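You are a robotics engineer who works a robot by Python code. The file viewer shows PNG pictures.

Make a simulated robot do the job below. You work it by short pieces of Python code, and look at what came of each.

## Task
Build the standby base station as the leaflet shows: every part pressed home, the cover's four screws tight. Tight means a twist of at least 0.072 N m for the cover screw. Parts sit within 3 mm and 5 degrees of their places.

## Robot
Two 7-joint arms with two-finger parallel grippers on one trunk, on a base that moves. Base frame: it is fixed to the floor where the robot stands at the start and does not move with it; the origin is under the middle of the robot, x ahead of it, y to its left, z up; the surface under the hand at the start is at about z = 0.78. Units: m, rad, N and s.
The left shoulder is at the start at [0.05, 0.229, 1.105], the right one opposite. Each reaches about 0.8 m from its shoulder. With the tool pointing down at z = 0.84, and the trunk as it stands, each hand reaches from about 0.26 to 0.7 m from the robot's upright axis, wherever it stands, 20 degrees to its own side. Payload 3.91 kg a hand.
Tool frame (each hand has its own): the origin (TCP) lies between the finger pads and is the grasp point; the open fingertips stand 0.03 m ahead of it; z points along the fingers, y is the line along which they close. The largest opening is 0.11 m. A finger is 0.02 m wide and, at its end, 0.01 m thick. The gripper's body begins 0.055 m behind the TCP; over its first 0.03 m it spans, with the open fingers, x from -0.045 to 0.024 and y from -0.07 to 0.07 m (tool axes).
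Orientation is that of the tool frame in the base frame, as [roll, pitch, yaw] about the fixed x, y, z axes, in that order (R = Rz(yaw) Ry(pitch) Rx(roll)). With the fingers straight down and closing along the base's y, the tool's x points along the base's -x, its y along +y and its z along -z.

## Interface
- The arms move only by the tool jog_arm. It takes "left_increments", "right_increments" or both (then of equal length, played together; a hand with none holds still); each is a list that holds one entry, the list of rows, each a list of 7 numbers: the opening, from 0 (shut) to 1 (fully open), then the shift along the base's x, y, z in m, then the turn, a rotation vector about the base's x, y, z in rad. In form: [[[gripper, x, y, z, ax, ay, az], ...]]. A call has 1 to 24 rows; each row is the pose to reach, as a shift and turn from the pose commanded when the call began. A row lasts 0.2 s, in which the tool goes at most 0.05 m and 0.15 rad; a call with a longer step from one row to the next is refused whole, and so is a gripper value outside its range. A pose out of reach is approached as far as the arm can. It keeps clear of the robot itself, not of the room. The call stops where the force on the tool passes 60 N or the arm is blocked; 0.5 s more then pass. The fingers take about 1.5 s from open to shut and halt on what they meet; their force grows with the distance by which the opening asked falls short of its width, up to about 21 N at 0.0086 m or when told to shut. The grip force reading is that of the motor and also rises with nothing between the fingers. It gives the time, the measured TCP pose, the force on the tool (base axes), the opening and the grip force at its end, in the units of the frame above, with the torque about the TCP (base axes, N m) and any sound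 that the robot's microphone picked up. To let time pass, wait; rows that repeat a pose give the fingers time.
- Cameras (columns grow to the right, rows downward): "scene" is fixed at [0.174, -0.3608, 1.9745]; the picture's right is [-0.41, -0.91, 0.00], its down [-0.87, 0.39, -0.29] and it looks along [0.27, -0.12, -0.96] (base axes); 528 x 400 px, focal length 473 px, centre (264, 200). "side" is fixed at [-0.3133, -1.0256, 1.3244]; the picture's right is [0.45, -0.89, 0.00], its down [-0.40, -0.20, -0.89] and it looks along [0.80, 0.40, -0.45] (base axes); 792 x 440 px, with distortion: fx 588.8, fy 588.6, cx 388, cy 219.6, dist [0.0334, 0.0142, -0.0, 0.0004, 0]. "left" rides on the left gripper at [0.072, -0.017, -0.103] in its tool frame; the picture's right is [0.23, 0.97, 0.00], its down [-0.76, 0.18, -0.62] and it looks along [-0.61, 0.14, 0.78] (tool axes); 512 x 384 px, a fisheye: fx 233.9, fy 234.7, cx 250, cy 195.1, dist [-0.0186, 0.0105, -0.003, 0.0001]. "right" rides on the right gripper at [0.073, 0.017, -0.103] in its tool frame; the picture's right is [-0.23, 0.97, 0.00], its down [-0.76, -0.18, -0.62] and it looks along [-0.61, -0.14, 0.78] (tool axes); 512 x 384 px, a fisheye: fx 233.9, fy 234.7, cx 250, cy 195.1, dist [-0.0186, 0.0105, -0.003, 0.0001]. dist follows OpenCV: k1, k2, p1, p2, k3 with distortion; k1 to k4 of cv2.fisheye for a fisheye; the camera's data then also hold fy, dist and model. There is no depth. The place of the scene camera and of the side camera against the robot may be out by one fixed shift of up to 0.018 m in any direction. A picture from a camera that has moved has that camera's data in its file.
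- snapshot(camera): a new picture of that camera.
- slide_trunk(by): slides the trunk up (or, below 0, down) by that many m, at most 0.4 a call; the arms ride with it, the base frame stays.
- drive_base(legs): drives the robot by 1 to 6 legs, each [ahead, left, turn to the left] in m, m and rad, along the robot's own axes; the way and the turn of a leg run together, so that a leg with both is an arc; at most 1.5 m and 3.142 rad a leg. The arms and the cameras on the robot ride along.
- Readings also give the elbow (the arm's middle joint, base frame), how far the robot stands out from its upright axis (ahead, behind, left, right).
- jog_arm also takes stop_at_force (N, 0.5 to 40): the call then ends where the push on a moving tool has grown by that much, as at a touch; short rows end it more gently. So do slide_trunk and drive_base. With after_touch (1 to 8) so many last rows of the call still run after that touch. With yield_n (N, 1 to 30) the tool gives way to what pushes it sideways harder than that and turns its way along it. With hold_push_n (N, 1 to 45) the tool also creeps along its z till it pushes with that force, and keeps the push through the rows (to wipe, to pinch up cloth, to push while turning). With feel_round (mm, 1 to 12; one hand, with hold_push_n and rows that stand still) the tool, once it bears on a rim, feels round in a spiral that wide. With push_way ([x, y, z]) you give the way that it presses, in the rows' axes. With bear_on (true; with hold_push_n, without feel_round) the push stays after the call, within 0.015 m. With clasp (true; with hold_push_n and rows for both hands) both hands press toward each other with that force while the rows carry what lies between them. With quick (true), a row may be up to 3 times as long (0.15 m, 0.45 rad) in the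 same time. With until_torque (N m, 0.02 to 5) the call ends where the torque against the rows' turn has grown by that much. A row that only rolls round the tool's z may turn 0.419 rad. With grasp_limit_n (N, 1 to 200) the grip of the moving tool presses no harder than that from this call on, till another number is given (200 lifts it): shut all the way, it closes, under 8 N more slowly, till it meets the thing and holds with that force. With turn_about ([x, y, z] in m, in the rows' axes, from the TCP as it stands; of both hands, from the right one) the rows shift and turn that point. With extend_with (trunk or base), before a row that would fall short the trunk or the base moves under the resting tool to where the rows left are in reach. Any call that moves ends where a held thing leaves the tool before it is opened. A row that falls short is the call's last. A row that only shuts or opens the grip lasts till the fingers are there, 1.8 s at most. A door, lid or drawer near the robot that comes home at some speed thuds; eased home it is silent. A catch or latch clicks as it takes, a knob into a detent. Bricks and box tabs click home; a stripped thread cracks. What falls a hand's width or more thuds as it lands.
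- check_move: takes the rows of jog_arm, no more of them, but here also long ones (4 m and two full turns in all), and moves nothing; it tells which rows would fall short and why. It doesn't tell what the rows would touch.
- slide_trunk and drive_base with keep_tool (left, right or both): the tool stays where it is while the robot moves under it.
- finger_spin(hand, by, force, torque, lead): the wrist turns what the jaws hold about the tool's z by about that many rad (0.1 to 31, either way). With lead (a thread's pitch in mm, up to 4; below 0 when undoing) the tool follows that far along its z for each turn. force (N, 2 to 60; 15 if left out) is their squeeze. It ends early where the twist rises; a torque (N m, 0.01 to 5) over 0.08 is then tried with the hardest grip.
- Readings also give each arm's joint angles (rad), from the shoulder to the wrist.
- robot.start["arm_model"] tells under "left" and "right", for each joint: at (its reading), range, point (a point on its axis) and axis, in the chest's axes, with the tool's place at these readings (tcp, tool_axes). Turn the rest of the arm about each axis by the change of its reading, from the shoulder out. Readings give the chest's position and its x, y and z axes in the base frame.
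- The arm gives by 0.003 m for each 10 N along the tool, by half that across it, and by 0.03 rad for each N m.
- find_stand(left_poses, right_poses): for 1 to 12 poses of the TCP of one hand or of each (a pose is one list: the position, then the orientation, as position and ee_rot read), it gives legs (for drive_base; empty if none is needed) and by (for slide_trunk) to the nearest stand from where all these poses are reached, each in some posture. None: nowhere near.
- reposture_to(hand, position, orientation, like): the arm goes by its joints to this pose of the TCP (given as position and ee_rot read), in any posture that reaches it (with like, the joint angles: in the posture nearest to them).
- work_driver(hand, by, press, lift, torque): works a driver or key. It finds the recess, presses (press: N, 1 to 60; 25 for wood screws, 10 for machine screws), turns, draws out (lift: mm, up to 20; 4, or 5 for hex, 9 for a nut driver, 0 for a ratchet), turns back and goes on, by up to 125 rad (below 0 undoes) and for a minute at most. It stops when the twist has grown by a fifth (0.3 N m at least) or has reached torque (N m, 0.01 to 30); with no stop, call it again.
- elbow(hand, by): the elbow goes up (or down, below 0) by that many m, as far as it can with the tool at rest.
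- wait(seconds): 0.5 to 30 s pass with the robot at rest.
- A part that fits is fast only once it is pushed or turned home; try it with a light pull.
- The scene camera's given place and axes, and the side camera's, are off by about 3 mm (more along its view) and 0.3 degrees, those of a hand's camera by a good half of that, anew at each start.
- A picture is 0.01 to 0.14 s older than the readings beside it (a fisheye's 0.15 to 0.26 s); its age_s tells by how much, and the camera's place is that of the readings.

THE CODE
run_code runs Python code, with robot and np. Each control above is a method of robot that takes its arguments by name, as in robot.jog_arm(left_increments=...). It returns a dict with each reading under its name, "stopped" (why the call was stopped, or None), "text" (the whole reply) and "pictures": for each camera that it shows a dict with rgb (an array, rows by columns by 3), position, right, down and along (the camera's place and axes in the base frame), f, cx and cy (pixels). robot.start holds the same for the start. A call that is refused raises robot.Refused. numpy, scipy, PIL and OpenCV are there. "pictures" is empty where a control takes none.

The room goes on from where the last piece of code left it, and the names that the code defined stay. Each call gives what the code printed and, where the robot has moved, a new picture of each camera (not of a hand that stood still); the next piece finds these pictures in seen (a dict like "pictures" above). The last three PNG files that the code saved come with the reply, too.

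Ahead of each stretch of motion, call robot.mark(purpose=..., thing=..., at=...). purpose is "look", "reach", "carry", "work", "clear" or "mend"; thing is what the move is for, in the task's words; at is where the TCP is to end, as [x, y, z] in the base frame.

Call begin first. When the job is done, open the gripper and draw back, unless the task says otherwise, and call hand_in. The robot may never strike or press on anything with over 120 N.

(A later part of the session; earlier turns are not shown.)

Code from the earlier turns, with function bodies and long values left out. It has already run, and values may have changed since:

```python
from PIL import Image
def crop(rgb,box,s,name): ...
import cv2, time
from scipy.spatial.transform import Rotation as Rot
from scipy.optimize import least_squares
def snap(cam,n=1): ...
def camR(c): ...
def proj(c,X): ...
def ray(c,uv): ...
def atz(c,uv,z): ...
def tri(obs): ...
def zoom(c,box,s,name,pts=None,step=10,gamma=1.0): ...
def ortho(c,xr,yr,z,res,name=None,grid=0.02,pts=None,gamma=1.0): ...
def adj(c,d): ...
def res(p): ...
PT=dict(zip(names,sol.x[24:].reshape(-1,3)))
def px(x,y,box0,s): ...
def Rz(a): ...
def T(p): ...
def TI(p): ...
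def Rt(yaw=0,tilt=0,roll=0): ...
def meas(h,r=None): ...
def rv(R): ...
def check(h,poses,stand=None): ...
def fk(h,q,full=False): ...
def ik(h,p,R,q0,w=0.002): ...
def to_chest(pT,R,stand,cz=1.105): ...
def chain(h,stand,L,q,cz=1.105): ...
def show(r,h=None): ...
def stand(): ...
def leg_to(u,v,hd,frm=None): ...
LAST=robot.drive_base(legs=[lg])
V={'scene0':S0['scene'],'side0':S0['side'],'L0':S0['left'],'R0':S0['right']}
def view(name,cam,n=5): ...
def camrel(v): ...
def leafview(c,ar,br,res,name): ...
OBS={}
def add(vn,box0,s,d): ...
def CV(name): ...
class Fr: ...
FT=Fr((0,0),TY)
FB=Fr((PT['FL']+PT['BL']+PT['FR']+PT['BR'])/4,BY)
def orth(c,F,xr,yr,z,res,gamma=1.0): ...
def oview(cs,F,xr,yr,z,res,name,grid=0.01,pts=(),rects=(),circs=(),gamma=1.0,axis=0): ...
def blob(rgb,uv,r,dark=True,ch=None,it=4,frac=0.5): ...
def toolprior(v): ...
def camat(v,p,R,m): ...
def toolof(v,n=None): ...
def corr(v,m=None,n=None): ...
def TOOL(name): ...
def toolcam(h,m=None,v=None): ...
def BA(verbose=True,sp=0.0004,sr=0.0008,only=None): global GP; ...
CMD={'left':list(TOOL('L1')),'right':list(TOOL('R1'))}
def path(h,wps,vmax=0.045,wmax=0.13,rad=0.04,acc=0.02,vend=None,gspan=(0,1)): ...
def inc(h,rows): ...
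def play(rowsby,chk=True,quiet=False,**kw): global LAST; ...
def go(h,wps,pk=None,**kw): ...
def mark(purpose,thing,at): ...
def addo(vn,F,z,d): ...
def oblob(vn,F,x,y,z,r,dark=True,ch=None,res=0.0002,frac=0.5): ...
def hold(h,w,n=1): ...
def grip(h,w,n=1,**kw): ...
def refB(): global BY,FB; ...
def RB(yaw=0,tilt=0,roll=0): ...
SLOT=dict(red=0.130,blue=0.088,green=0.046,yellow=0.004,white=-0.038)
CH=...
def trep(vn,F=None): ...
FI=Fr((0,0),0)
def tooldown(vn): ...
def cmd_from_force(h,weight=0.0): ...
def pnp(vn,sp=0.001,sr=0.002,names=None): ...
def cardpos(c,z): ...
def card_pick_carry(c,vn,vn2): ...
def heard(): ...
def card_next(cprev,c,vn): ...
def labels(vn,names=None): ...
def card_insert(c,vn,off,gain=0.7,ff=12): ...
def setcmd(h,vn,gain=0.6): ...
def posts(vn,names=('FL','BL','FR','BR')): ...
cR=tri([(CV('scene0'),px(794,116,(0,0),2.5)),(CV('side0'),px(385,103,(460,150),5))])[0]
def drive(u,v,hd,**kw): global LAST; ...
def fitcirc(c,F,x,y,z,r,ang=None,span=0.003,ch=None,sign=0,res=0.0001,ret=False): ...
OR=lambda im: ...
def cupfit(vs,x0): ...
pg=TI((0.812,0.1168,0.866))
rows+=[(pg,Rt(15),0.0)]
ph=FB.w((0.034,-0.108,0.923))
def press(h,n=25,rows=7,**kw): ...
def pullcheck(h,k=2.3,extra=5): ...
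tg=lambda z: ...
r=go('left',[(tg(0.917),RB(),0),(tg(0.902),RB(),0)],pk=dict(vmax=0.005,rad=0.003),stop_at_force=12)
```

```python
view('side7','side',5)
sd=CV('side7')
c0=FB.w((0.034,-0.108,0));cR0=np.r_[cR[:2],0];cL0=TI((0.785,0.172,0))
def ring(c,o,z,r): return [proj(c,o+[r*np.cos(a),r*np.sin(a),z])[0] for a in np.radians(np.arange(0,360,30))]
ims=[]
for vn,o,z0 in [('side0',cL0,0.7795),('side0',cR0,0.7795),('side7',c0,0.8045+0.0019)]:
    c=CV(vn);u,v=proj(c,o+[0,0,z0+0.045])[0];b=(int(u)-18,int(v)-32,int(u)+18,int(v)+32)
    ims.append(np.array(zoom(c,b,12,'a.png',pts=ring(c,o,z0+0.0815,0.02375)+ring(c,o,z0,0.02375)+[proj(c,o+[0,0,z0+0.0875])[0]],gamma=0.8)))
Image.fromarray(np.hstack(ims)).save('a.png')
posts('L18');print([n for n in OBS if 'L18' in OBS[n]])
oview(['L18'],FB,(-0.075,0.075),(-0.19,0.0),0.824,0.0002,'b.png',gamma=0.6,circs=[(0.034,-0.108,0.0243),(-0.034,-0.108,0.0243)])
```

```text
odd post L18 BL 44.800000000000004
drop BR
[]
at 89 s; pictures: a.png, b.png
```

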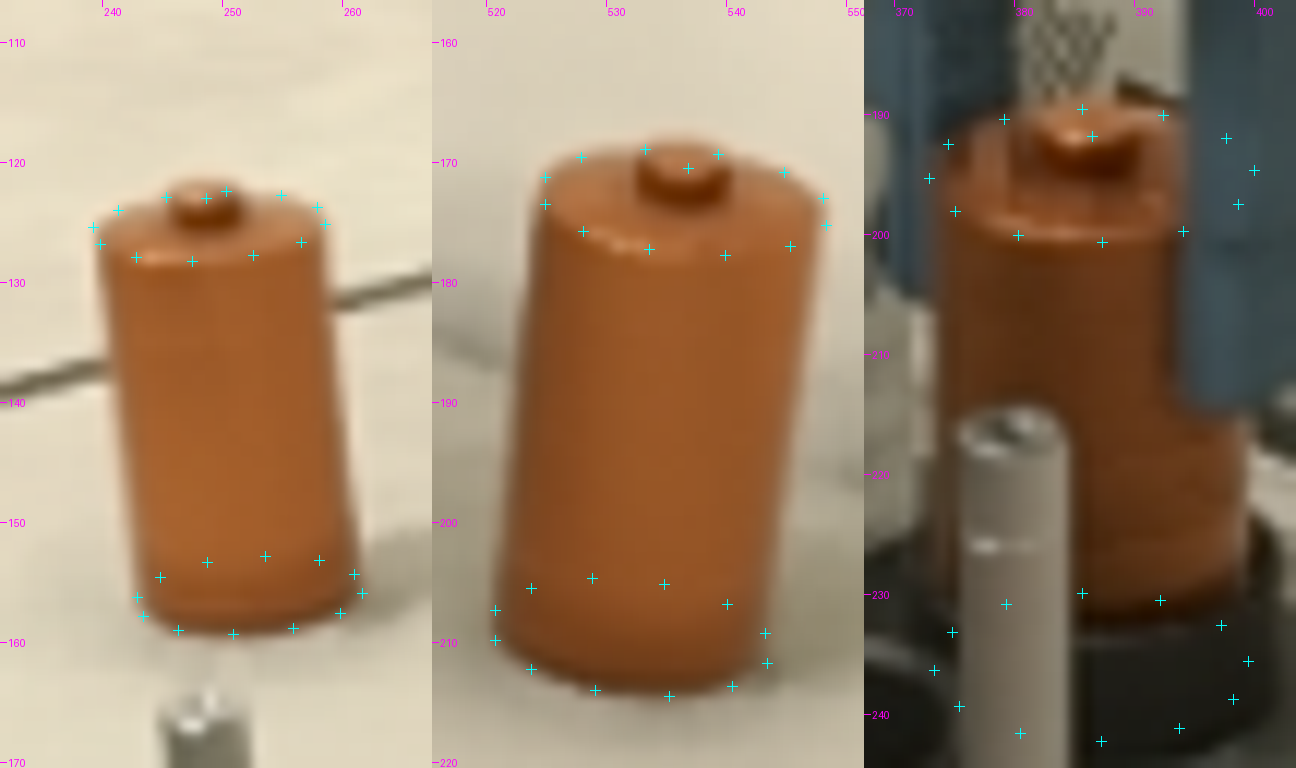

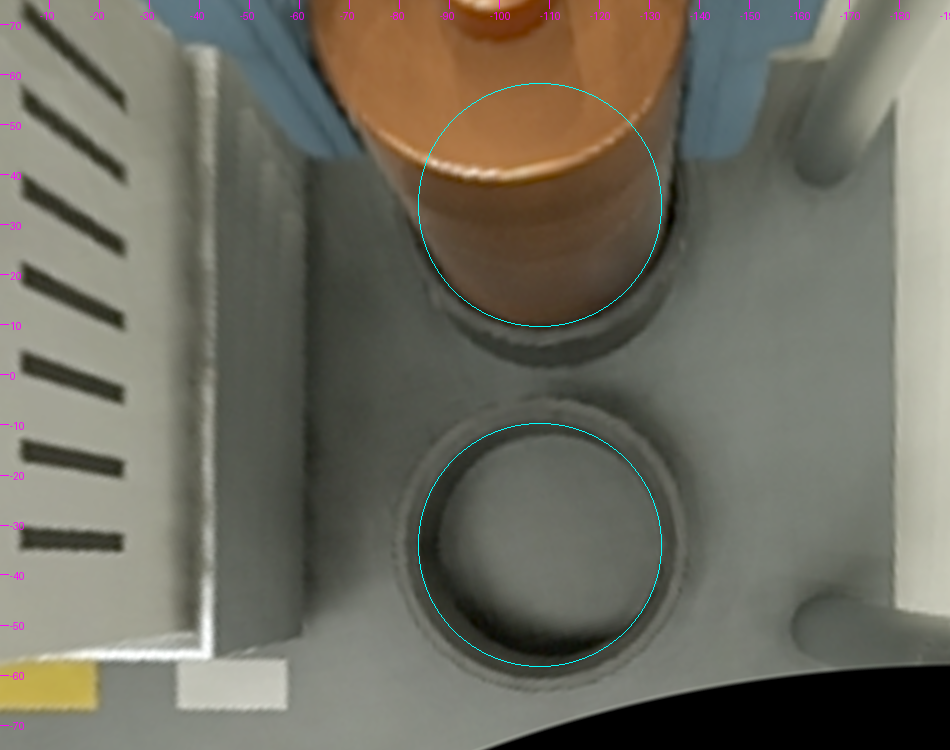

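```python
mark('work','press the left cell home',tg(0.891))
s=press('left',36,7);print(s,FB.l(meas('left')[0]))
view('L19','left',3)
for z in (-0.003,-0.005): print(z,fitcirc(tooldown('L19'),FI,0,0,z,0.024,ang=list(range(-35,35,4))+list(range(140,220,4)),ch=None))
```

```text
t 90.5 stopped: None
  left T [ 0.684  -0.411   0.8771] roll,-tilt,yaw [-0.03 -0.06  3.74] F [ 0.3  3.3 21.8] tq [0.22, -0.02, -0.05] w 0.0472 g 21.1 q [ 1.49 -0.15 -1.61  1.31 -1.64  1.52 -1.62]
   | left joints allow a turn about the tool's z of: [1.396, -4.887]
False [ 0.03404 -0.10716  0.8771 ]
-0.003 (np.float64(-0.0003004134218695583), np.float64(-8.822562720148093e-05), np.float64(0.02421506072641847), 0.00048208359762632984)
-0.005 (np.float64(-0.001064299394645621), np.float64(7.127046169505511e-05), np.float64(0.022590676377912847), 0.0006180083072189913)
at 91 s; pictures: scene, left, side
```

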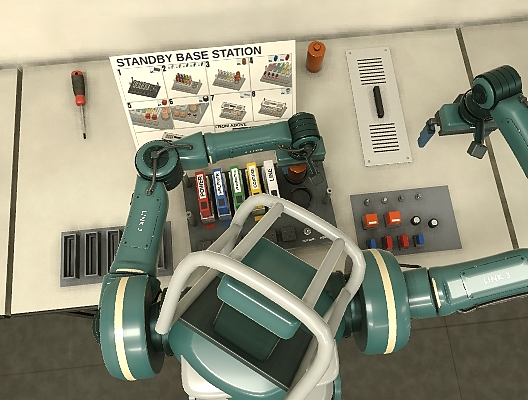

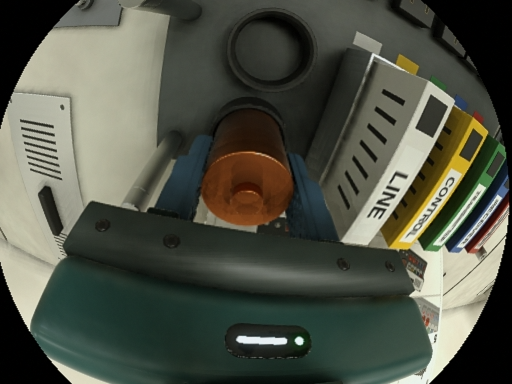

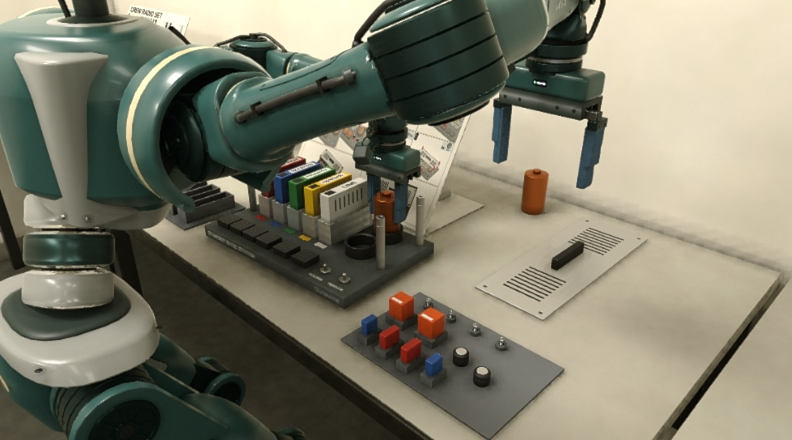

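```python
p,R=CMD['left']
mark('clear','the left cell',TI((0.62,0.0,1.0)))
play({'left':[(p+[0,0,0.006],R,0),(p+[0,0,0.010],R,0),(p+[0,0,0.010],R,0.06)]},chk=False,quiet=True)
CMD['left']=list(meas('left'));p=CMD['left'][0]
r=go('left',[(np.r_[p[:2],0.965],RB(),0.06),(TI((0.65,0.02,1.0)),Rt(12),0.06)],pk=dict(rad=0.025))
def chestpose():
    c=np.array(LAST['chest position']);A=np.array(LAST['chest axes']).T;return c,A
def ikw(h,p,R,q0):
    c,A=chestpose();return ik(h,A.T@(p-c),A.T@R,q0)
def fkw(h,q):
    c,A=chestpose();p,R,pts=fk(h,q,True);return c+A@p,A@R,c+pts@A.T
RC=Rt(15,45);gR=np.r_[cR[:2],0.843]-0.015*RC[:,2];pre=gR-0.065*RC[:,2]
q0=np.array(LAST['right_joint angles'])
qn,e=ikw('right',pre,RC,[1.5,0.6,1.5,1.0,1.8,-0.8,0.3]);print(qn,e);qg,e=ikw('right',gR,RC,qn);print(qg,e)
for s in np.linspace(0,1,9):
    p_,R_,pts=fkw('right',q0+(qn-q0)*s);print(np.round(T(p_),3),np.round(T(R_[:,2]),2),'elbow',np.round(T(pts[3]),2),'wrist',np.round(T(pts[5]),2))
```

```text
read-cmd left [1.6 1.8 1.1] [-0.4 -1.1 -2.1]
t 94.6 stopped: None
  left T [0.6516 0.0218 1.0011] roll,-tilt,yaw [-0.03 -0.06 11.88] F [-0.4 -0.3  0.2] tq [-0.02, 0.02, -0.01] w 0.0599 g 0.0 q [ 1.59  1.23 -1.3   2.09 -1.42  1.82 -2.04]
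   | left joints allow a turn about the tool's z of: [0.873, -5.061]
[ 1.92099 -0.2893   2.51563  1.26539  1.91473  0.66384  1.53478] 3.951400770826061e-05
[ 1.70046 -0.22069  2.46512  0.90366  1.79263  0.58328  1.76344] 3.248750508210754e-05
[ 0.644 -0.722  1.061] [ 0. -0. -1.] elbow [ 0.35 -0.79  1.23] wrist [ 0.64 -0.72  1.25]
[ 0.698 -0.708  1.223] [ 0.71  0.33 -0.62] elbow [ 0.33 -0.81  1.15] wrist [ 0.56 -0.77  1.34]
[ 0.62  -0.768  1.403] [0.88 0.4  0.23] elbow [ 0.35 -0.81  1.08] wrist [ 0.45 -0.84  1.36]
[ 0.449 -0.902  1.458] [0.44 0.1  0.89] elbow [ 0.4  -0.79  1.02] wrist [ 0.37 -0.92  1.29]
[ 0.32  -1.052  1.325] [-0.19 -0.43  0.88] elbow [ 0.48 -0.75  0.99] wrist [ 0.36 -0.97  1.16]
[ 0.359 -1.129  1.077] [-0.43 -0.86  0.27] elbow [ 0.56 -0.69  1.01] wrist [ 0.44 -0.97  1.03]
[ 0.569 -1.061  0.869] [-0.11 -0.9  -0.43] elbow [ 0.61 -0.61  1.06] wrist [ 0.59 -0.89  0.95]
[ 0.823 -0.839  0.814] [ 0.42 -0.48 -0.77] elbow [ 0.63 -0.52  1.13] wrist [ 0.74 -0.75  0.96]
[ 0.962 -0.525  0.9  ] [ 0.68  0.18 -0.71] elbow [ 0.61 -0.43  1.2 ] wrist [ 0.83 -0.56  1.03]
at 95 s; pictures: scene, left, side
```

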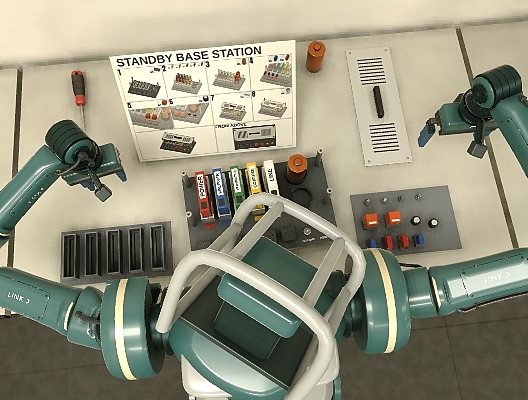

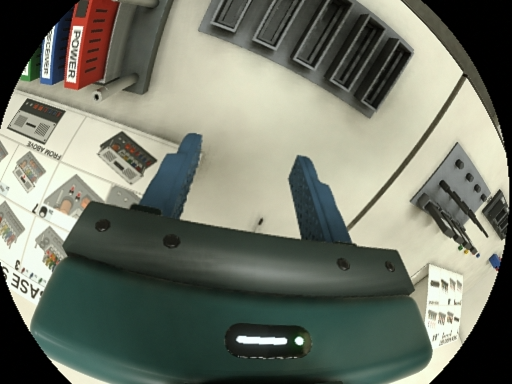

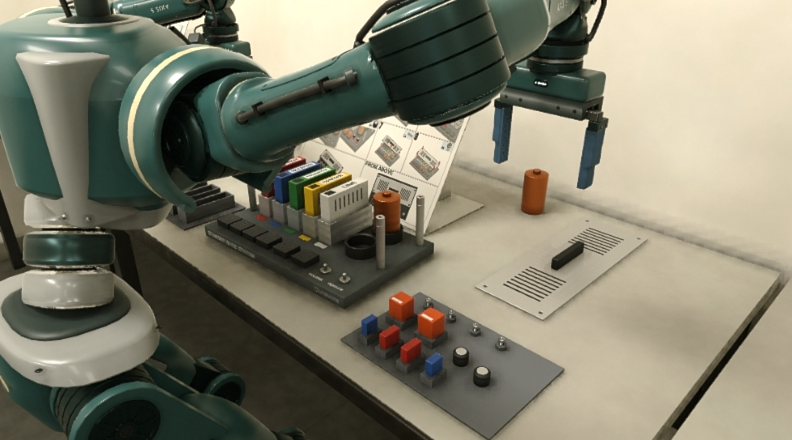

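```python
for seed in ([1.6,0.6,-1.5,1.0,1.6,-0.8,0.3],[1.3,0.5,-1.0,1.0,1.9,-0.8,0.3]):
    qn,e=ikw('right',pre,RC,seed);print(qn,e);qg,e=ikw('right',gR,RC,qn);print(qg,e)
    for s in np.linspace(0,1,9):
        p_,R_,pts=fkw('right',q0+(qn-q0)*s);print(np.round(T(p_),3),np.round(T(R_[:,2]),2),'elbow',np.round(T(pts[3]),2),'wrist',np.round(T(pts[5]),2))
view('side8','side',5)
c=CV('side8');o=c0;z0=0.8045;u,v=proj(c,o+[0,0,z0+0.045])[0];b=(int(u)-22,int(v)-32,int(u)+22,int(v)+32)
zoom(c,b,12,'a.png',pts=ring(c,o,z0+0.0815,0.02375)+[proj(c,o+[0,0,z0+0.0875])[0]]+[proj(c,PT['FR'])[0]],gamma=0.8)
```

```text
[ 1.46994  0.71505 -1.64355  1.26537  1.21475 -0.67696  0.46189] 2.6847897072010366e-05
[ 1.37195  0.5088  -1.60312  0.90378  1.3407  -0.58806  0.23941] 3.1935309208689826e-05
[ 0.644 -0.722  1.061] [ 0. -0. -1.] elbow [ 0.35 -0.79  1.23] wrist [ 0.64 -0.72  1.25]
[ 0.658 -0.766  1.022] [ 0.13  0.09 -0.99] elbow [ 0.33 -0.81  1.18] wrist [ 0.63 -0.78  1.21]
[ 0.681 -0.786  0.973] [ 0.24  0.15 -0.96] elbow [ 0.34 -0.82  1.13] wrist [ 0.63 -0.82  1.15]
[ 0.716 -0.781  0.921] [ 0.32  0.2  -0.92] elbow [ 0.35 -0.82  1.09] wrist [ 0.65 -0.82  1.1 ]
[ 0.762 -0.751  0.879] [ 0.39  0.23 -0.89] elbow [ 0.39 -0.81  1.05] wrist [ 0.69 -0.79  1.05]
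[ 0.815 -0.702  0.854] [ 0.44  0.24 -0.86] elbow [ 0.43 -0.79  1.03] wrist [ 0.73 -0.75  1.02]
[ 0.869 -0.643  0.848] [ 0.51  0.23 -0.83] elbow [ 0.48 -0.76  1.03] wrist [ 0.77 -0.69  1.01]
[ 0.918 -0.582  0.864] [ 0.59  0.21 -0.78] elbow [ 0.53 -0.73  1.05] wrist [ 0.81 -0.62  1.01]
[ 0.962 -0.525  0.9  ] [ 0.68  0.18 -0.71] elbow [ 0.57 -0.7   1.08] wrist [ 0.83 -0.56  1.03]
[ 1.2779   0.70146 -1.31313  1.26531  1.08027 -0.81479  0.37044] 3.2569168638498666e-05
[ 1.24539  0.49582 -1.30665  0.9037   1.15592 -0.69745  0.17838] 2.6086386269447306e-05
[ 0.644 -0.722  1.061] [ 0. -0. -1.] elbow [ 0.35 -0.79  1.23] wrist [ 0.64 -0.72  1.25]
[ 0.659 -0.766  1.027] [ 0.13  0.07 -0.99] elbow [ 0.34 -0.81  1.18] wrist [ 0.63 -0.78  1.21]
[ 0.682 -0.79   0.982] [ 0.24  0.12 -0.96] elbow [ 0.34 -0.82  1.13] wrist [ 0.64 -0.81  1.16]
[ 0.715 -0.791  0.934] [ 0.33  0.16 -0.93] elbow [ 0.35 -0.82  1.09] wrist [ 0.65 -0.82  1.11]
[ 0.759 -0.768  0.893] [ 0.39  0.18 -0.9 ] elbow [ 0.38 -0.81  1.05] wrist [ 0.68 -0.8   1.06]
[ 0.811 -0.724  0.865] [ 0.45  0.19 -0.87] elbow [ 0.43 -0.79  1.02] wrist [ 0.72 -0.76  1.03]
[ 0.866 -0.666  0.857] [ 0.52  0.2  -0.83] elbow [ 0.47 -0.76  1.01] wrist [ 0.77 -0.7   1.01]
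[ 0.918 -0.597  0.869] [ 0.59  0.19 -0.78] elbow [ 0.52 -0.73  1.02] wrist [ 0.8  -0.63  1.02]
[ 0.962 -0.525  0.9  ] [ 0.68  0.18 -0.71] elbow [ 0.56 -0.69  1.04] wrist [ 0.83 -0.56  1.03]
at 95 s; pictures: a.png
```

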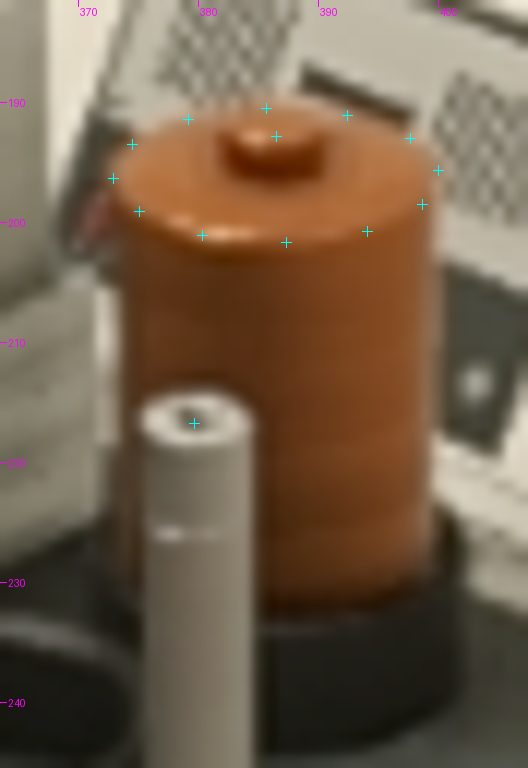

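```python
mid=TI((0.86,-0.585,0.99));Rm=Rt(15,35)
qn,e=ikw('right',mid,Rm,[1.5,0.9,-1.5,1.5,1.4,-0.9,0.4]);print(qn,e)
zs=[]
for s in np.linspace(0,1,9):
    p_,R_,pts=fkw('right',q0+(qn-q0)*s);zs.append(p_[2]);print(np.round(T(p_),3),np.round(T(R_[:,2]),2),'elbow',np.round(T(pts[3]),2))
if min(zs)>0.9:
    mark('reach','the right cell',gR)
    LAST=robot.reposture_to(hand='right',position=[float(x) for x in mid],orientation=[float(x) for x in Rot.from_matrix(Rm).as_euler('xyz')],like=[float(x) for x in qn])
    show(LAST,'right');CMD['right']=[mid,Rm]
    if not LAST['stopped'] and np.linalg.norm(meas('right')[0]-mid)<0.006:
        r=go('right',[(pre,RC,0.078)])
        view('R3','right',4)
        oview(['R3'],FT,(0.97,1.065),(-0.56,-0.46),0.861,0.00012,'a.png',circs=[(*T(cR)[:2],0.02375)])
```

```text
[ 1.60692  1.03942 -1.49968  1.64441  1.38124 -1.09712  0.37967] 5.305300563220311e-06
[ 0.644 -0.722  1.061] [ 0. -0. -1.] elbow [ 0.35 -0.79  1.23]
[ 0.646 -0.753  1.039] [ 0.1   0.06 -0.99] elbow [ 0.33 -0.81  1.19]
[ 0.658 -0.767  1.01 ] [ 0.18  0.11 -0.98] elbow [ 0.33 -0.81  1.16]
[ 0.68  -0.762  0.981] [ 0.25  0.16 -0.95] elbow [ 0.34 -0.82  1.12]
[ 0.712 -0.742  0.959] [ 0.31  0.2  -0.93] elbow [ 0.36 -0.82  1.09]
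[ 0.751 -0.708  0.948] [ 0.36  0.22 -0.9 ] elbow [ 0.39 -0.81  1.08]
[ 0.791 -0.667  0.95 ] [ 0.42  0.22 -0.88] elbow [ 0.43 -0.8   1.08]
[ 0.828 -0.624  0.965] [ 0.48  0.2  -0.86] elbow [ 0.46 -0.78  1.09]
[ 0.86  -0.585  0.99 ] [ 0.55  0.15 -0.82] elbow [ 0.5  -0.77  1.11]
t 98.3 stopped: None
  right T [ 0.8599 -0.5854  0.9911] roll,-tilt,yaw [ -0.38 -34.89  15.14] F [-0.9  0.3 -0.3] tq [0.01, 0.01, 0.02] w 0.1102 g 0.1 q [ 1.55  1.03 -1.42  1.65  1.35 -1.13  0.38]
  read-cmd right [ 0.4  0.6 -2.2] [ 4.9 -0.3  3.2]
t 100.2 stopped: None
  right T [ 0.9626 -0.5239  0.8974] roll,-tilt,yaw [  0.38 -45.09  14.92] F [-0.1  0.8  0.7] tq [-0.01, -0.02, 0.0] w 0.0778 g 0.1 q [ 1.37  0.72 -1.47  1.27  1.15 -0.75  0.41]
   | right joints allow a turn about the tool's z of: [3.84, -3.491]
at 100 s; pictures: scene, right, side, a.png
```

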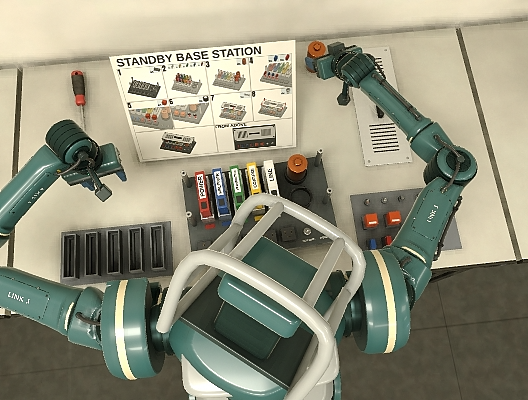

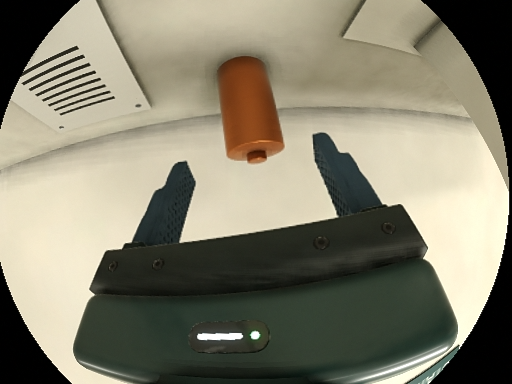

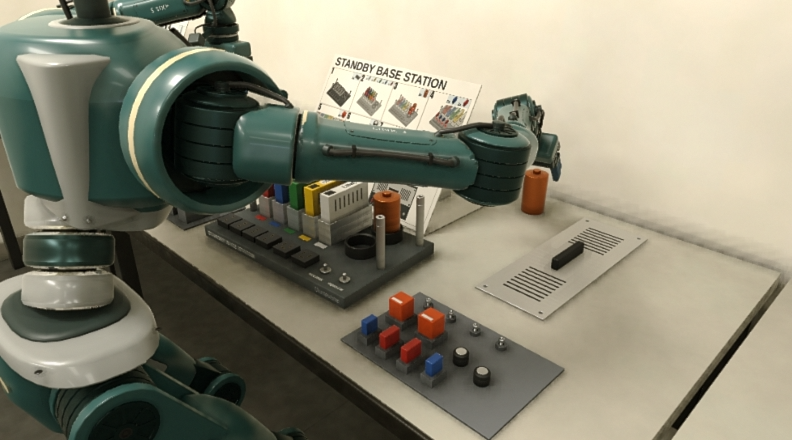

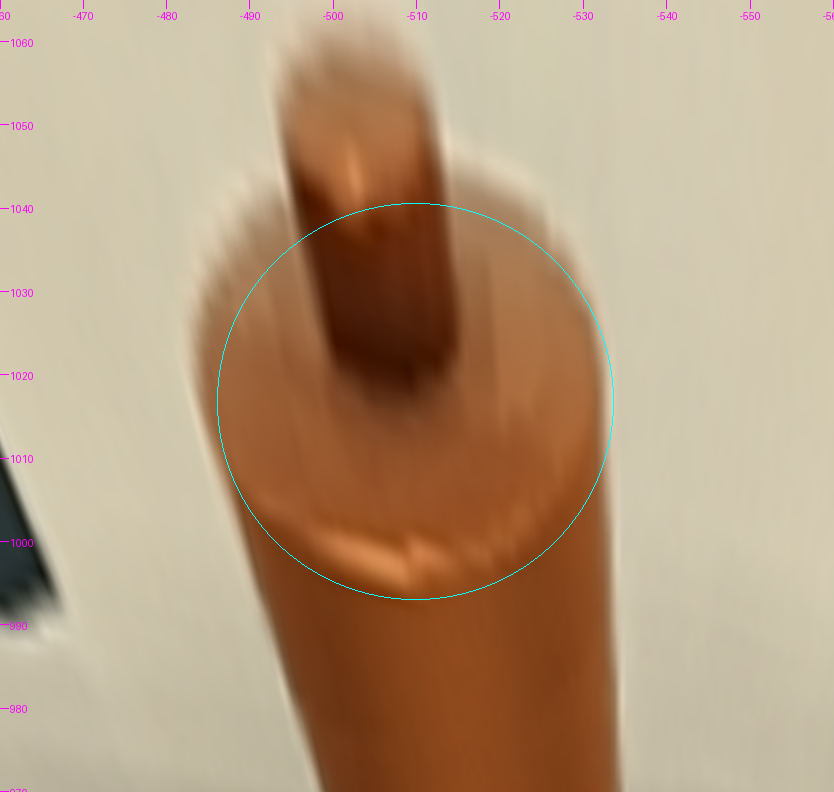

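```python
from scipy.ndimage import gaussian_filter1d
def edge_along(c,g,A,B,n=41,sign=0):
    "strongest edge between 3D points A and B (arrays), returns fraction"
    t=np.linspace(0,1,n);Pp=(A[:,None]*(1-t)[None,:,None]+B[:,None]*t[None,:,None]).reshape(-1,3);uv=proj(c,Pp).astype(np.float32)
    pr=cv2.remap(g,uv[:,0].reshape(len(A),-1),uv[:,1].reshape(len(A),-1),cv2.INTER_CUBIC)
    d=gaussian_filter1d(pr,1.5,axis=1,order=1,mode='nearest');d=np.abs(d) if sign==0 else sign*d
    k=np.clip(d.argmax(1),1,n-2);i=np.arange(len(A));a,b,cc=d[i,k-1],d[i,k],d[i,k+1]
    return (k+np.clip(0.5*(a-cc)/(a-2*b+cc-1e-9),-1,1))/(n-1),b
def fitcyl(c,x,y,zs,r,ch=OR,span=0.004,fit_tilt=False,sign=-1):
    g=ch(c['rgb'].astype(np.float32)).astype(np.float32);zs=np.array(zs);zm=zs.mean();p=np.array([x,y,0,0.])
    for it in range(3):
        rays=[]
        for s in (1,-1):
            C=np.stack([p[0]+p[2]*(zs-zm),p[1]+p[3]*(zs-zm),zs],1);d=C-c['position'];d[:,2]=0;L=np.linalg.norm(d,axis=1,keepdims=True);d/=L
            nn=s*np.stack([-d[:,1],d[:,0],0*zs],1)*np.sqrt(1-(r/L)**2)-d*r/L
            A,B=C+nn*(r-span),C+nn*(r+span);f,_=edge_along(c,g,A,B,sign=sign);E=A+(B-A)*f[:,None];rays.append(E-c['position'])
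        D=np.vstack(rays);D/=np.linalg.norm(D,axis=1,keepdims=True)
        def f(q):
            ax=np.array([q[2],q[3],1]);n=np.cross(D,ax);n/=np.linalg.norm(n,axis=1,keepdims=True)
            return np.r_[np.abs(n@(np.array([q[0],q[1],zm])-c['position']))-r,q[2:]*(0.003 if fit_tilt else 1)]
        s=least_squares(f,p,loss='cauchy',f_scale=0.0002,x_scale=[.001,.001,.02,.02]);p=s.x
    return p,np.median(np.abs(s.fun))
pc,e=fitcyl(CV('R3'),cR[0],cR[1],np.linspace(0.80,0.85,14),0.02375);print(T([pc[0],pc[1],0]),e,T(cR))
print(fitcyl(CV('R3'),cR[0],cR[1],np.linspace(0.80,0.85,14),0.02375,fit_tilt=True))
trep('R3',FT)
```

```text
[ 1.02118 -0.50755  0.     ] 0.00019148031453612192 [ 1.01683 -0.50989  0.86845]
(array([ 0.81286, -0.79965, -0.07014, -0.00043]), np.float64(0.00010155614996675))
R3 tool [ 0.9638 -0.5248  0.898 ] [  0.37 -45.07  14.91]
at 100 s; pictures: none, as the robot has not moved
```

```python
setcmd('right','R3',0.6)
gR=TI((1.0195,-0.508,0.843))-0.015*RC[:,2]
mark('reach','the right cell',gR)
rows=path('right',[(gR,RC,0.066)]);rows+=[(gR,RC,0.0)]
r=play({'right':rows})
view('R5','right',3)
zoom(V['R5'],(150,20,360,240),4,'a.png',step=20)
```

```text
read-cmd right [-1.2  0.7  1.1] [ 0.7  1.6 -3.3]
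t 102.5 stopped: None
  right T [ 1.0081 -0.51    0.8547] roll,-tilt,yaw [  0.09 -44.92  14.74] F [ 0.2  0.4 -0.4] tq [-0.05, -0.02, 0.03] w 0.0475 g 20.8 q [ 1.31  0.5  -1.45  0.91  1.24 -0.66  0.22]
   | right joints allow a turn about the tool's z of: [2.967, -3.142]
at 103 s; pictures: scene, right, side, a.png
```

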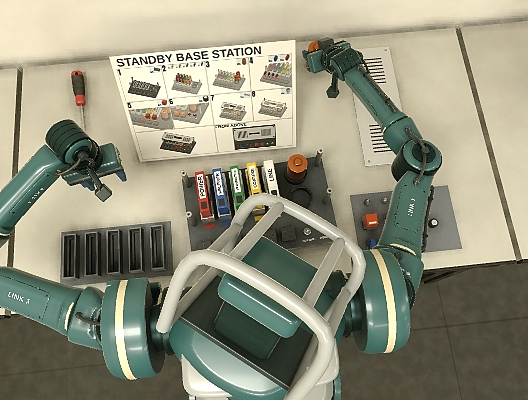

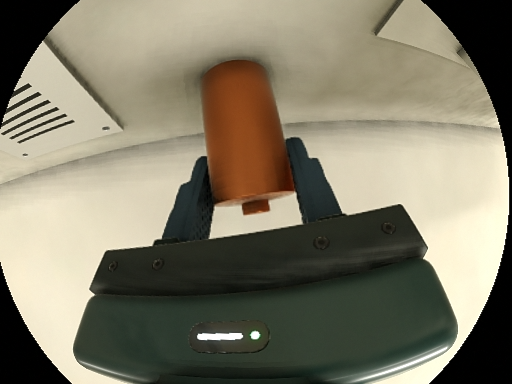

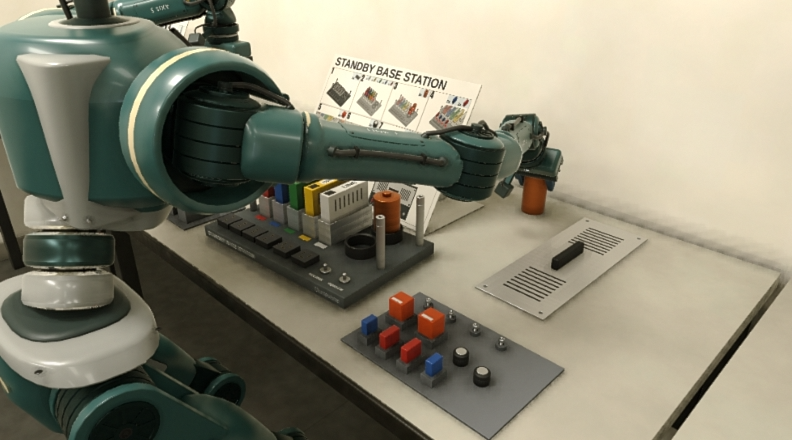

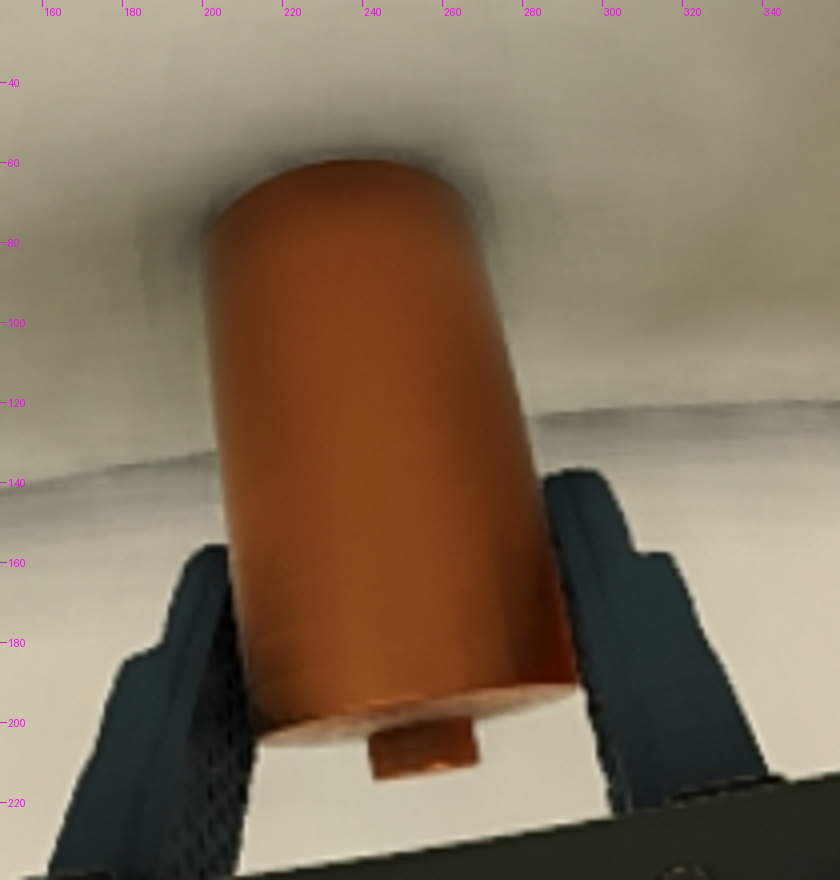

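```python
c=CV('R5');p,R=TOOL('R5')
print('cyl',T([*fitcyl(c,*TI((1.0195,-0.508,0))[:2],np.linspace(0.795,0.83,12),0.02375,ch=lambda im:(im[...,0]-im[...,2])/(im.sum(2)+30))[0][:2],0]))
b=fitcirc('R5',FT,1.0195,-0.508,0.780,0.02375,ang=range(130,260,4),sign=1);print('bottom',b);trep('R5',FT)
RP=RB(0,45)
cup=FB.w((-0.034,-0.108,0));h=cup+[0,0,0.975]-0.015*RP[:,2]
mark('carry','the right cell',cup+[0,0,0.868]-0.015*RP[:,2])
p=CMD['right'][0]
r=go('right',[(p+TI((-0.012,-0.005,0.045)),RC,0),(TI((0.84,-0.54,0.975)),Rt(10,45),0),(h+TI((0.15,0,0)),RP,0)],pk=dict(rad=[0.02,0.06]))
if r and not r['stopped']:
    s=stand();drive(s[0]-0.15,s[1],s[2])
    ph=cup+[0,0,0.902]-0.015*RP[:,2]
    view('R6','right',3)
    zoom(V['R6'],(100,0,420,240),4,'a.png',step=20)
```

```text
cyl [ 1.01885 -0.50842  0.     ]
bottom (np.float64(1.018948957617408), np.float64(-0.5085403343161944), np.float64(0.02408558434287597), 0.00012701715859647286)
R5 tool [ 1.0086 -0.511   0.8558] [  0.02 -44.87  14.81]
  read-cmd right [-1.1  0.3  0.8] [-6.1 -0.  -7.3]
t 105.0 stopped: None
  right T [ 0.7544 -0.4168  0.9864] roll,-tilt,yaw [ -0.49 -44.98   3.74] F [ 0.2  0.3 -2.6] tq [0.02, 0.03, -0.02] w 0.0475 g 20.9 q [ 1.5   0.8  -1.44  2.22  0.81 -1.49  1.35]
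   | right joints allow a turn about the tool's z of: [2.967, -4.887]
t 106.6 stopped: None
  left T [0.5001 0.0221 1.0008] roll,-tilt,yaw [ 0.09 -0.06 11.94] F [0.5 0.3 0. ] tq [0.01, -0.01, 0.01] w 0.0599 g 0.1 q [ 1.62  1.23 -1.34  2.09 -1.41  1.81 -2.04]
  right T [ 0.6037 -0.416   0.9861] roll,-tilt,yaw [ -0.38 -44.98   3.8 ] F [ 0.3 -0.1 -2. ] tq [-0.01, 0.03, 0.01] w 0.0475 g 20.6 q [ 1.5   0.8  -1.44  2.22  0.82 -1.49  1.35]
stand [ 0.1243 -0.2755 -0.4628]
at 107 s; pictures: scene, right, left, side, a.png
```

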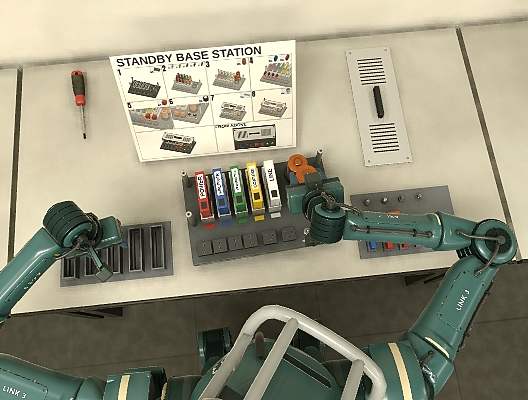

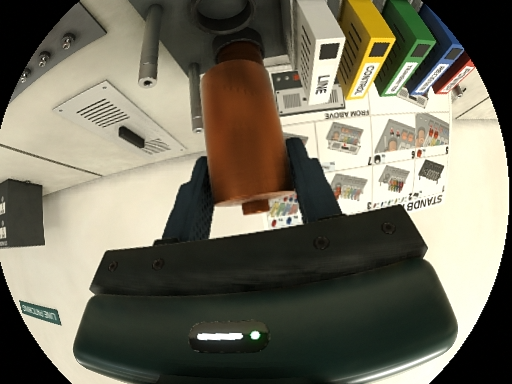

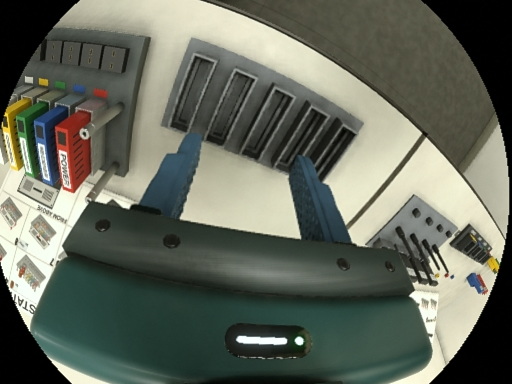

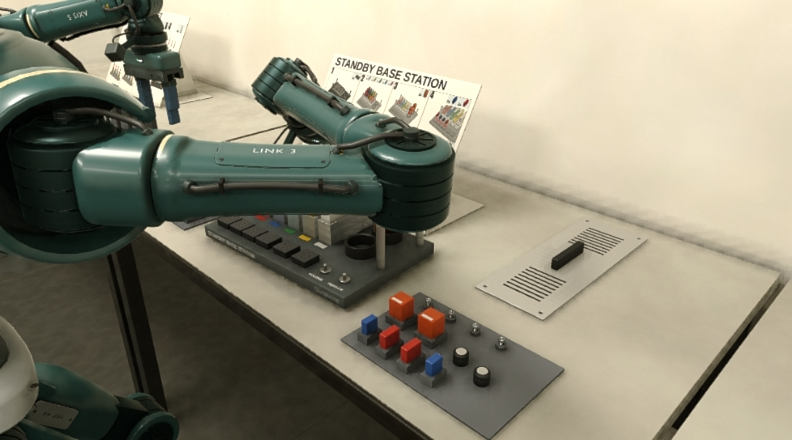

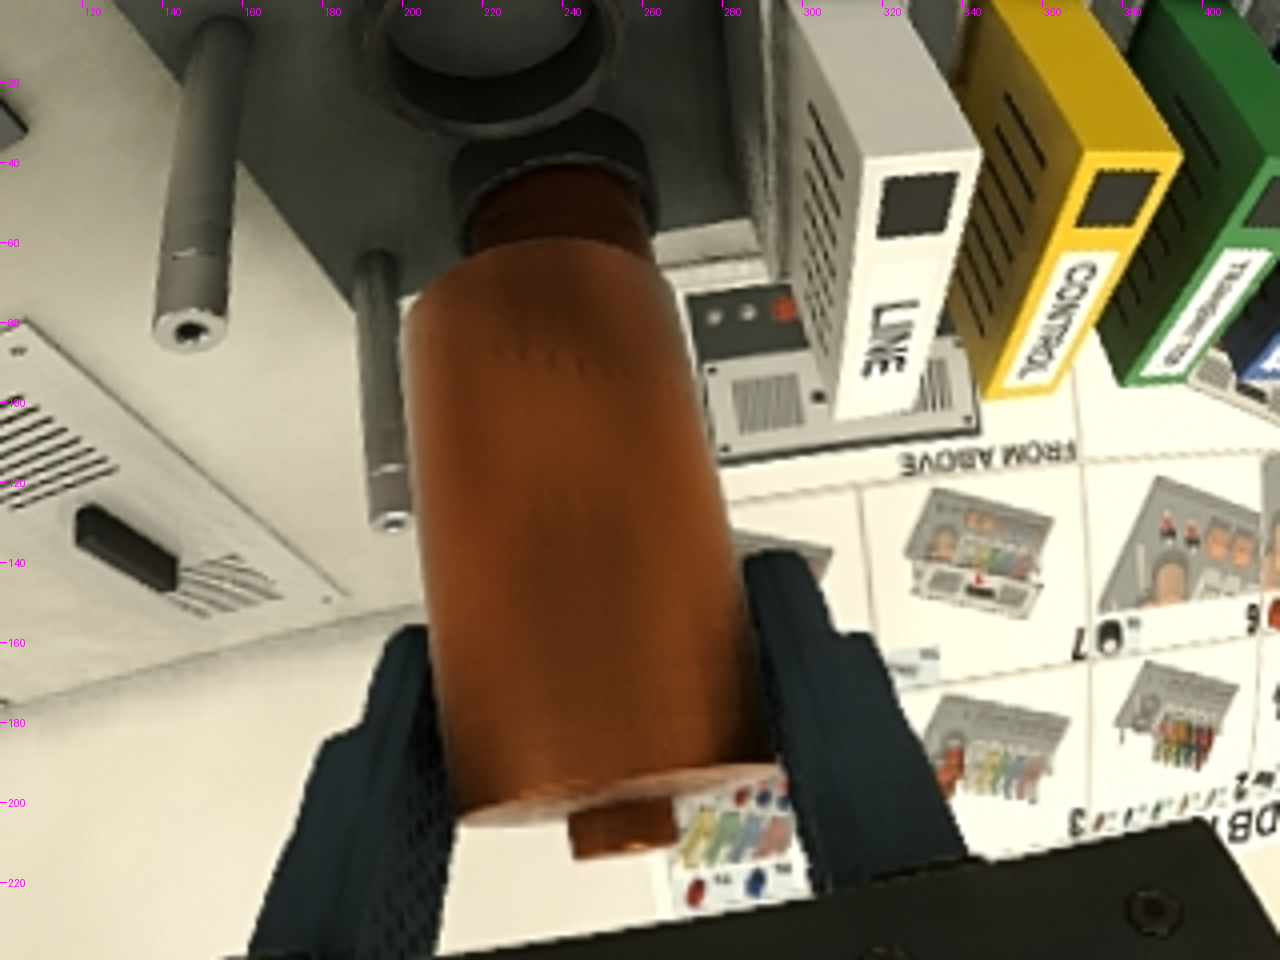

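```python
MX=lambda im:im.max(2)
for c_ in SLOT: PT['S'+c_]=FB.w((-0.036,SLOT[c_],0.8962))
def squares(vn,cs):
    for c_ in cs:
        n='S'+c_;q=FB.l(PT[n]);uv=proj(CV(vn),PT[n])[0]
        if not(12<uv[0]<500 and 12<uv[1]<370 and np.hypot(uv[0]-250,uv[1]-195)<250): continue
        try: x,y,a=oblob(vn,FB,q[0],q[1],q[2],0.0135,ch=MX)
        except Exception as e: print('no',n);continue
        if 215<a*1e6<285 and np.hypot(x-q[0],y-q[1])<0.006: addo(vn,FB,q[2],{n:(x,y)})
        else: print('odd',vn,n,round(a*1e6))
squares('L7',['white']);squares('L9',['white','yellow']);squares('L10',['white','yellow']);squares('L12',['white','yellow','green']);squares('L14',['white','yellow','green','blue'])
squares('L17',['white','yellow','green']);squares('R6',['white','yellow','green','blue'])
view('L20','left',3);labels('L20');squares('L20',list(SLOT));view('scene3','scene',4);squares('scene3',list(SLOT))
add('R6',(100,0),4,dict(FR=(190,331),BR=(393,523)))
for k in ['L17']:
    for n in CH: OBS[n].pop(k,None)
t=time.time();BA(sp=0.0012,sr=0.0015);print(time.time()-t);refB()
for c_ in SLOT: print(c_,FB.l(PT['S'+c_]))
trep('R6')
p5,R5=TOOL('R5');cb=R5.T@(TI((1.0189,-0.5085,0.7795))-p5);ca=R5.T@np.array([0,0,1.])
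p,R=TOOL('R6');print('cell bottom',FB.l(p+R@cb),'axis',FB.R.T@R@ca)
leafview(CV('R6'),(0,0.425),(0,0.305),0.0003,'a.png')
```

```text
odd R6 Sblue 283
odd scene3 Sred 215
scene [ 0.84  8.46  7.89 -2.33 -0.12  5.95] +- [2.76 3.31 1.76 2.85 2.33 1.07]
side [-3.55 13.2  -1.24 -1.31  2.74 -1.41] +- [1.63 2.38 2.05 2.25 1.48 1.55]
left [-0.36  1.12  0.57 -1.05  2.24 -1.21] +- [0.78 0.4  0.81 1.09 1.76 1.02]
right [ 2.26  0.52 -1.16 -0.3  -0.46 -0.71] +- [0.8  0.47 0.8  1.2  1.72 1.15]
gripper screws [ 0.02211 -0.06353  0.04693  0.02575] [ 0.1 -0.   0.  -0.1 -0.1 -0.  -0.   0.1] [ 0.   0.1 -0.1  0.  -0.1 -0.2  0.2  0.2]
L0 rms 0.18 [-0.61  0.53  0.21  0.58  0.28  0.1 ] []
L1 rms 0.14 [ 0.35  1.21  0.13 -0.24  0.28  1.22] []
L10 rms 0.08 [ 0.91 -1.05 -1.5  -1.75 -0.32  0.73] []
L11 rms 0.04 [-0.55  0.64 -1.07  0.22 -0.08  0.05] []
L12 rms 0.08 [ 0.9   0.02  2.08  0.42 -0.76 -1.24] []
L13 rms 0.03 [ 0.42 -0.44  0.78 -0.19 -0.03  0.02] []
L14 rms 0.07 [0.4  0.53 2.85 0.07 0.24 0.13] []
L17 rms 0.11 [-1.31  0.21 -0.73 -0.26  0.24  0.92] []
L2 rms 0.05 [-0.4  -0.34 -1.79  0.3  -0.18 -0.24] []
L20 rms 0.06 [ 0.82  0.31 -0.8   0.44 -0.24  0.37] []
L3 rms 0.05 [ 0.33 -0.22 -0.09 -0.06  0.01  0.45] []
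L4 rms 0.12 [ 0.42 -1.35  1.04  0.2   0.43 -0.93] []
L5 rms 0.07 [ 0.53 -0.21 -1.12 -0.12  0.36 -0.09] []
L6 rms 0.07 [-0.57 -1.59  1.31 -0.27  0.17 -0.42] []
L7 rms 0.09 [-0.82  0.2   2.83  1.11  0.56 -0.1 ] []
L8 rms 0.12 [-0.95  1.35 -0.35 -0.21  0.14 -0.65] []
L9 rms 0.04 [-0.38  0.2   0.26  0.01  0.    0.25] []
R0 rms 0.25 [ 0.46 -0.2  -1.05  0.71 -0.25  0.12] [('knob1', [-0.4, 0.8]), ('sWfl', [-1.1, -0.2])]
R1 rms 0.17 [-0.36  0.43 -0.44 -0.37  0.46  0.32] []
R6 rms 0.17 [ 0.52 -0.25 -2.32 -0.24 -0.48 -0.26] []
scene0 rms 0.20  []
scene1 rms 0.17  []
scene3 rms 0.15  []
side0 rms 0.24  [('sWfr', [-1.0, 0.1])]
5.9257659912109375
B 3.8299834053586532 [ 0.64198 -0.30641  0.     ]
red [-0.03508  0.12997  0.8962 ]
blue [-0.03559  0.08805  0.8968 ]
green [-0.03551  0.04616  0.89668]
yellow [-0.03539  0.00419  0.89693]
white [-0.03618 -0.03738  0.89679]
R6 tool [-0.0437 -0.1079  0.9843] [ -0.34 -44.96  -0.05]
cell bottom [-0.033   -0.10847  0.908  ] axis [-0.00156  0.00439  0.99999]
at 107 s; pictures: a.png
```

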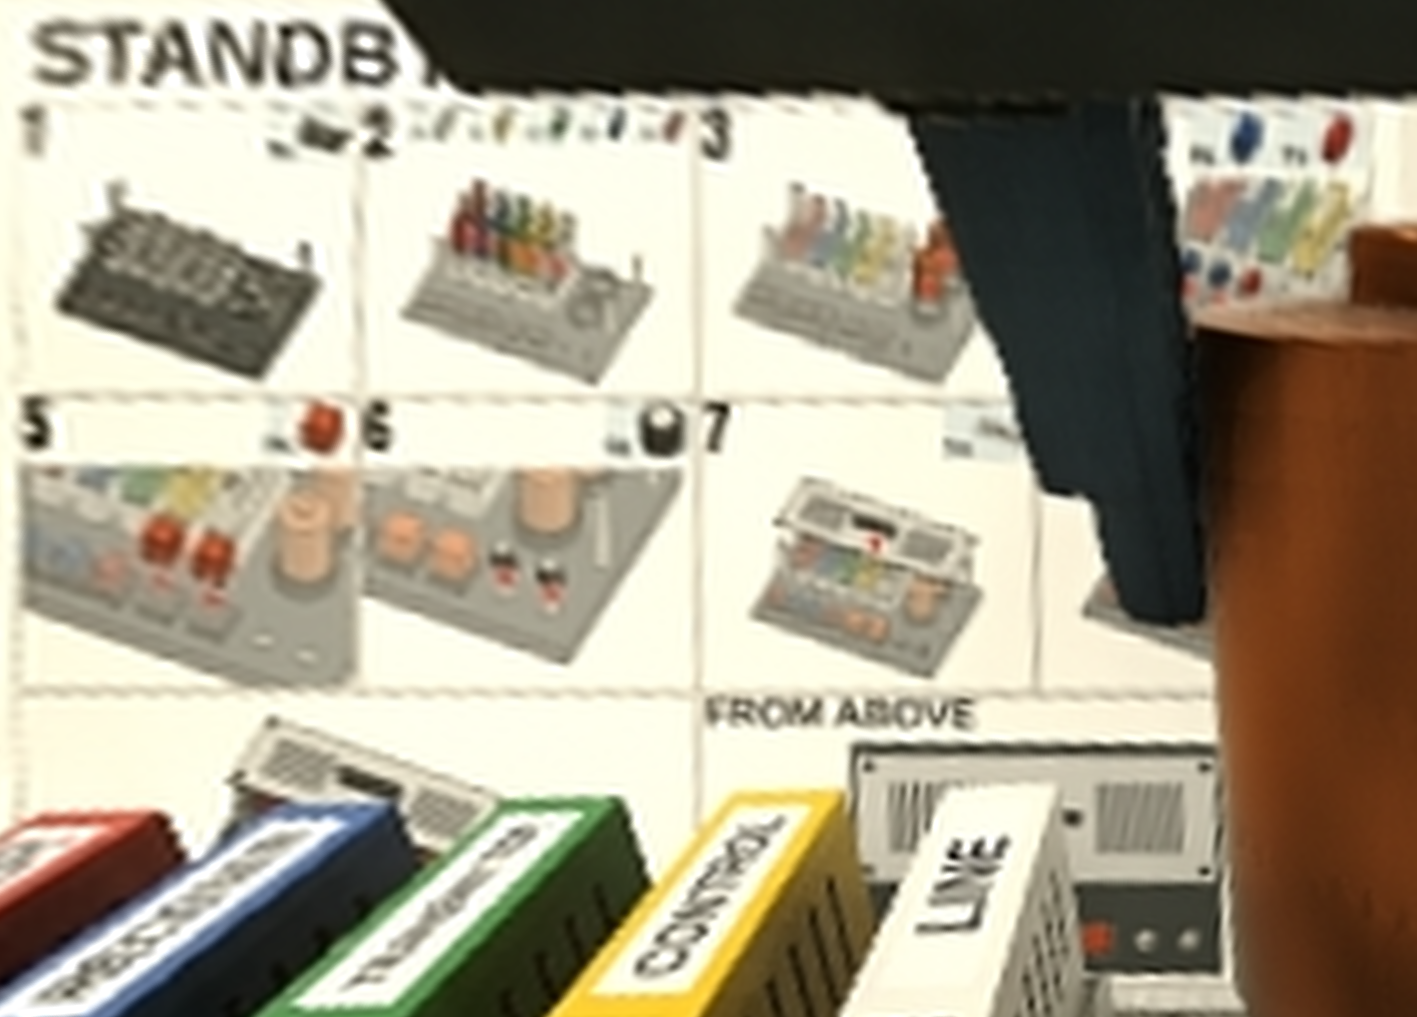

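```python
setcmd('right','R6',0.8)
RP=Rot.from_rotvec(np.cross(RB(0,45)@ca,[0,0,1])).as_matrix()@RB(0,45)
tc=lambda z:FB.w((-0.034,-0.108,z))-RP@cb
mark('carry','the right cell',tc(0.8045))
r=go('right',[(tc(0.833),RP,0)],pk=dict(vmax=0.03))
view('R7','right',3);squares('R7',['white','yellow','green']);print([n for n in OBS if 'R7' in OBS[n]])
zoom(V['R7'],(60,0,420,240),3.6,'a.png',step=20,pts=[proj(CV('R7'),PT[n])[0] for n in ['FR','BR','Lwhite','Lyellow','Lgreen']]+ring(CV('R7'),FB.w((-0.034,-0.108,0)),0.825,0.0285),gamma=0.7)
```

```text
read-cmd right [ 0.3 -1.   1.6] [ 0.2 -1.9 -0.2]
t 108.6 stopped: None
  right T [ 0.605  -0.4179  0.9109] roll,-tilt,yaw [  0.02 -44.98   3.8 ] F [-0.4 -0.5 -2.9] tq [0.01, 0.02, 0.0] w 0.0475 g 21.2 q [ 1.34  0.8  -1.53  2.2   0.59 -1.39  1.4 ]
   | right joints allow a turn about the tool's z of: [2.793, -5.061]
odd R7 Swhite 268
odd R7 Syellow 275
odd R7 Sgreen 252
[]
at 109 s; pictures: scene, right, side, a.png
```

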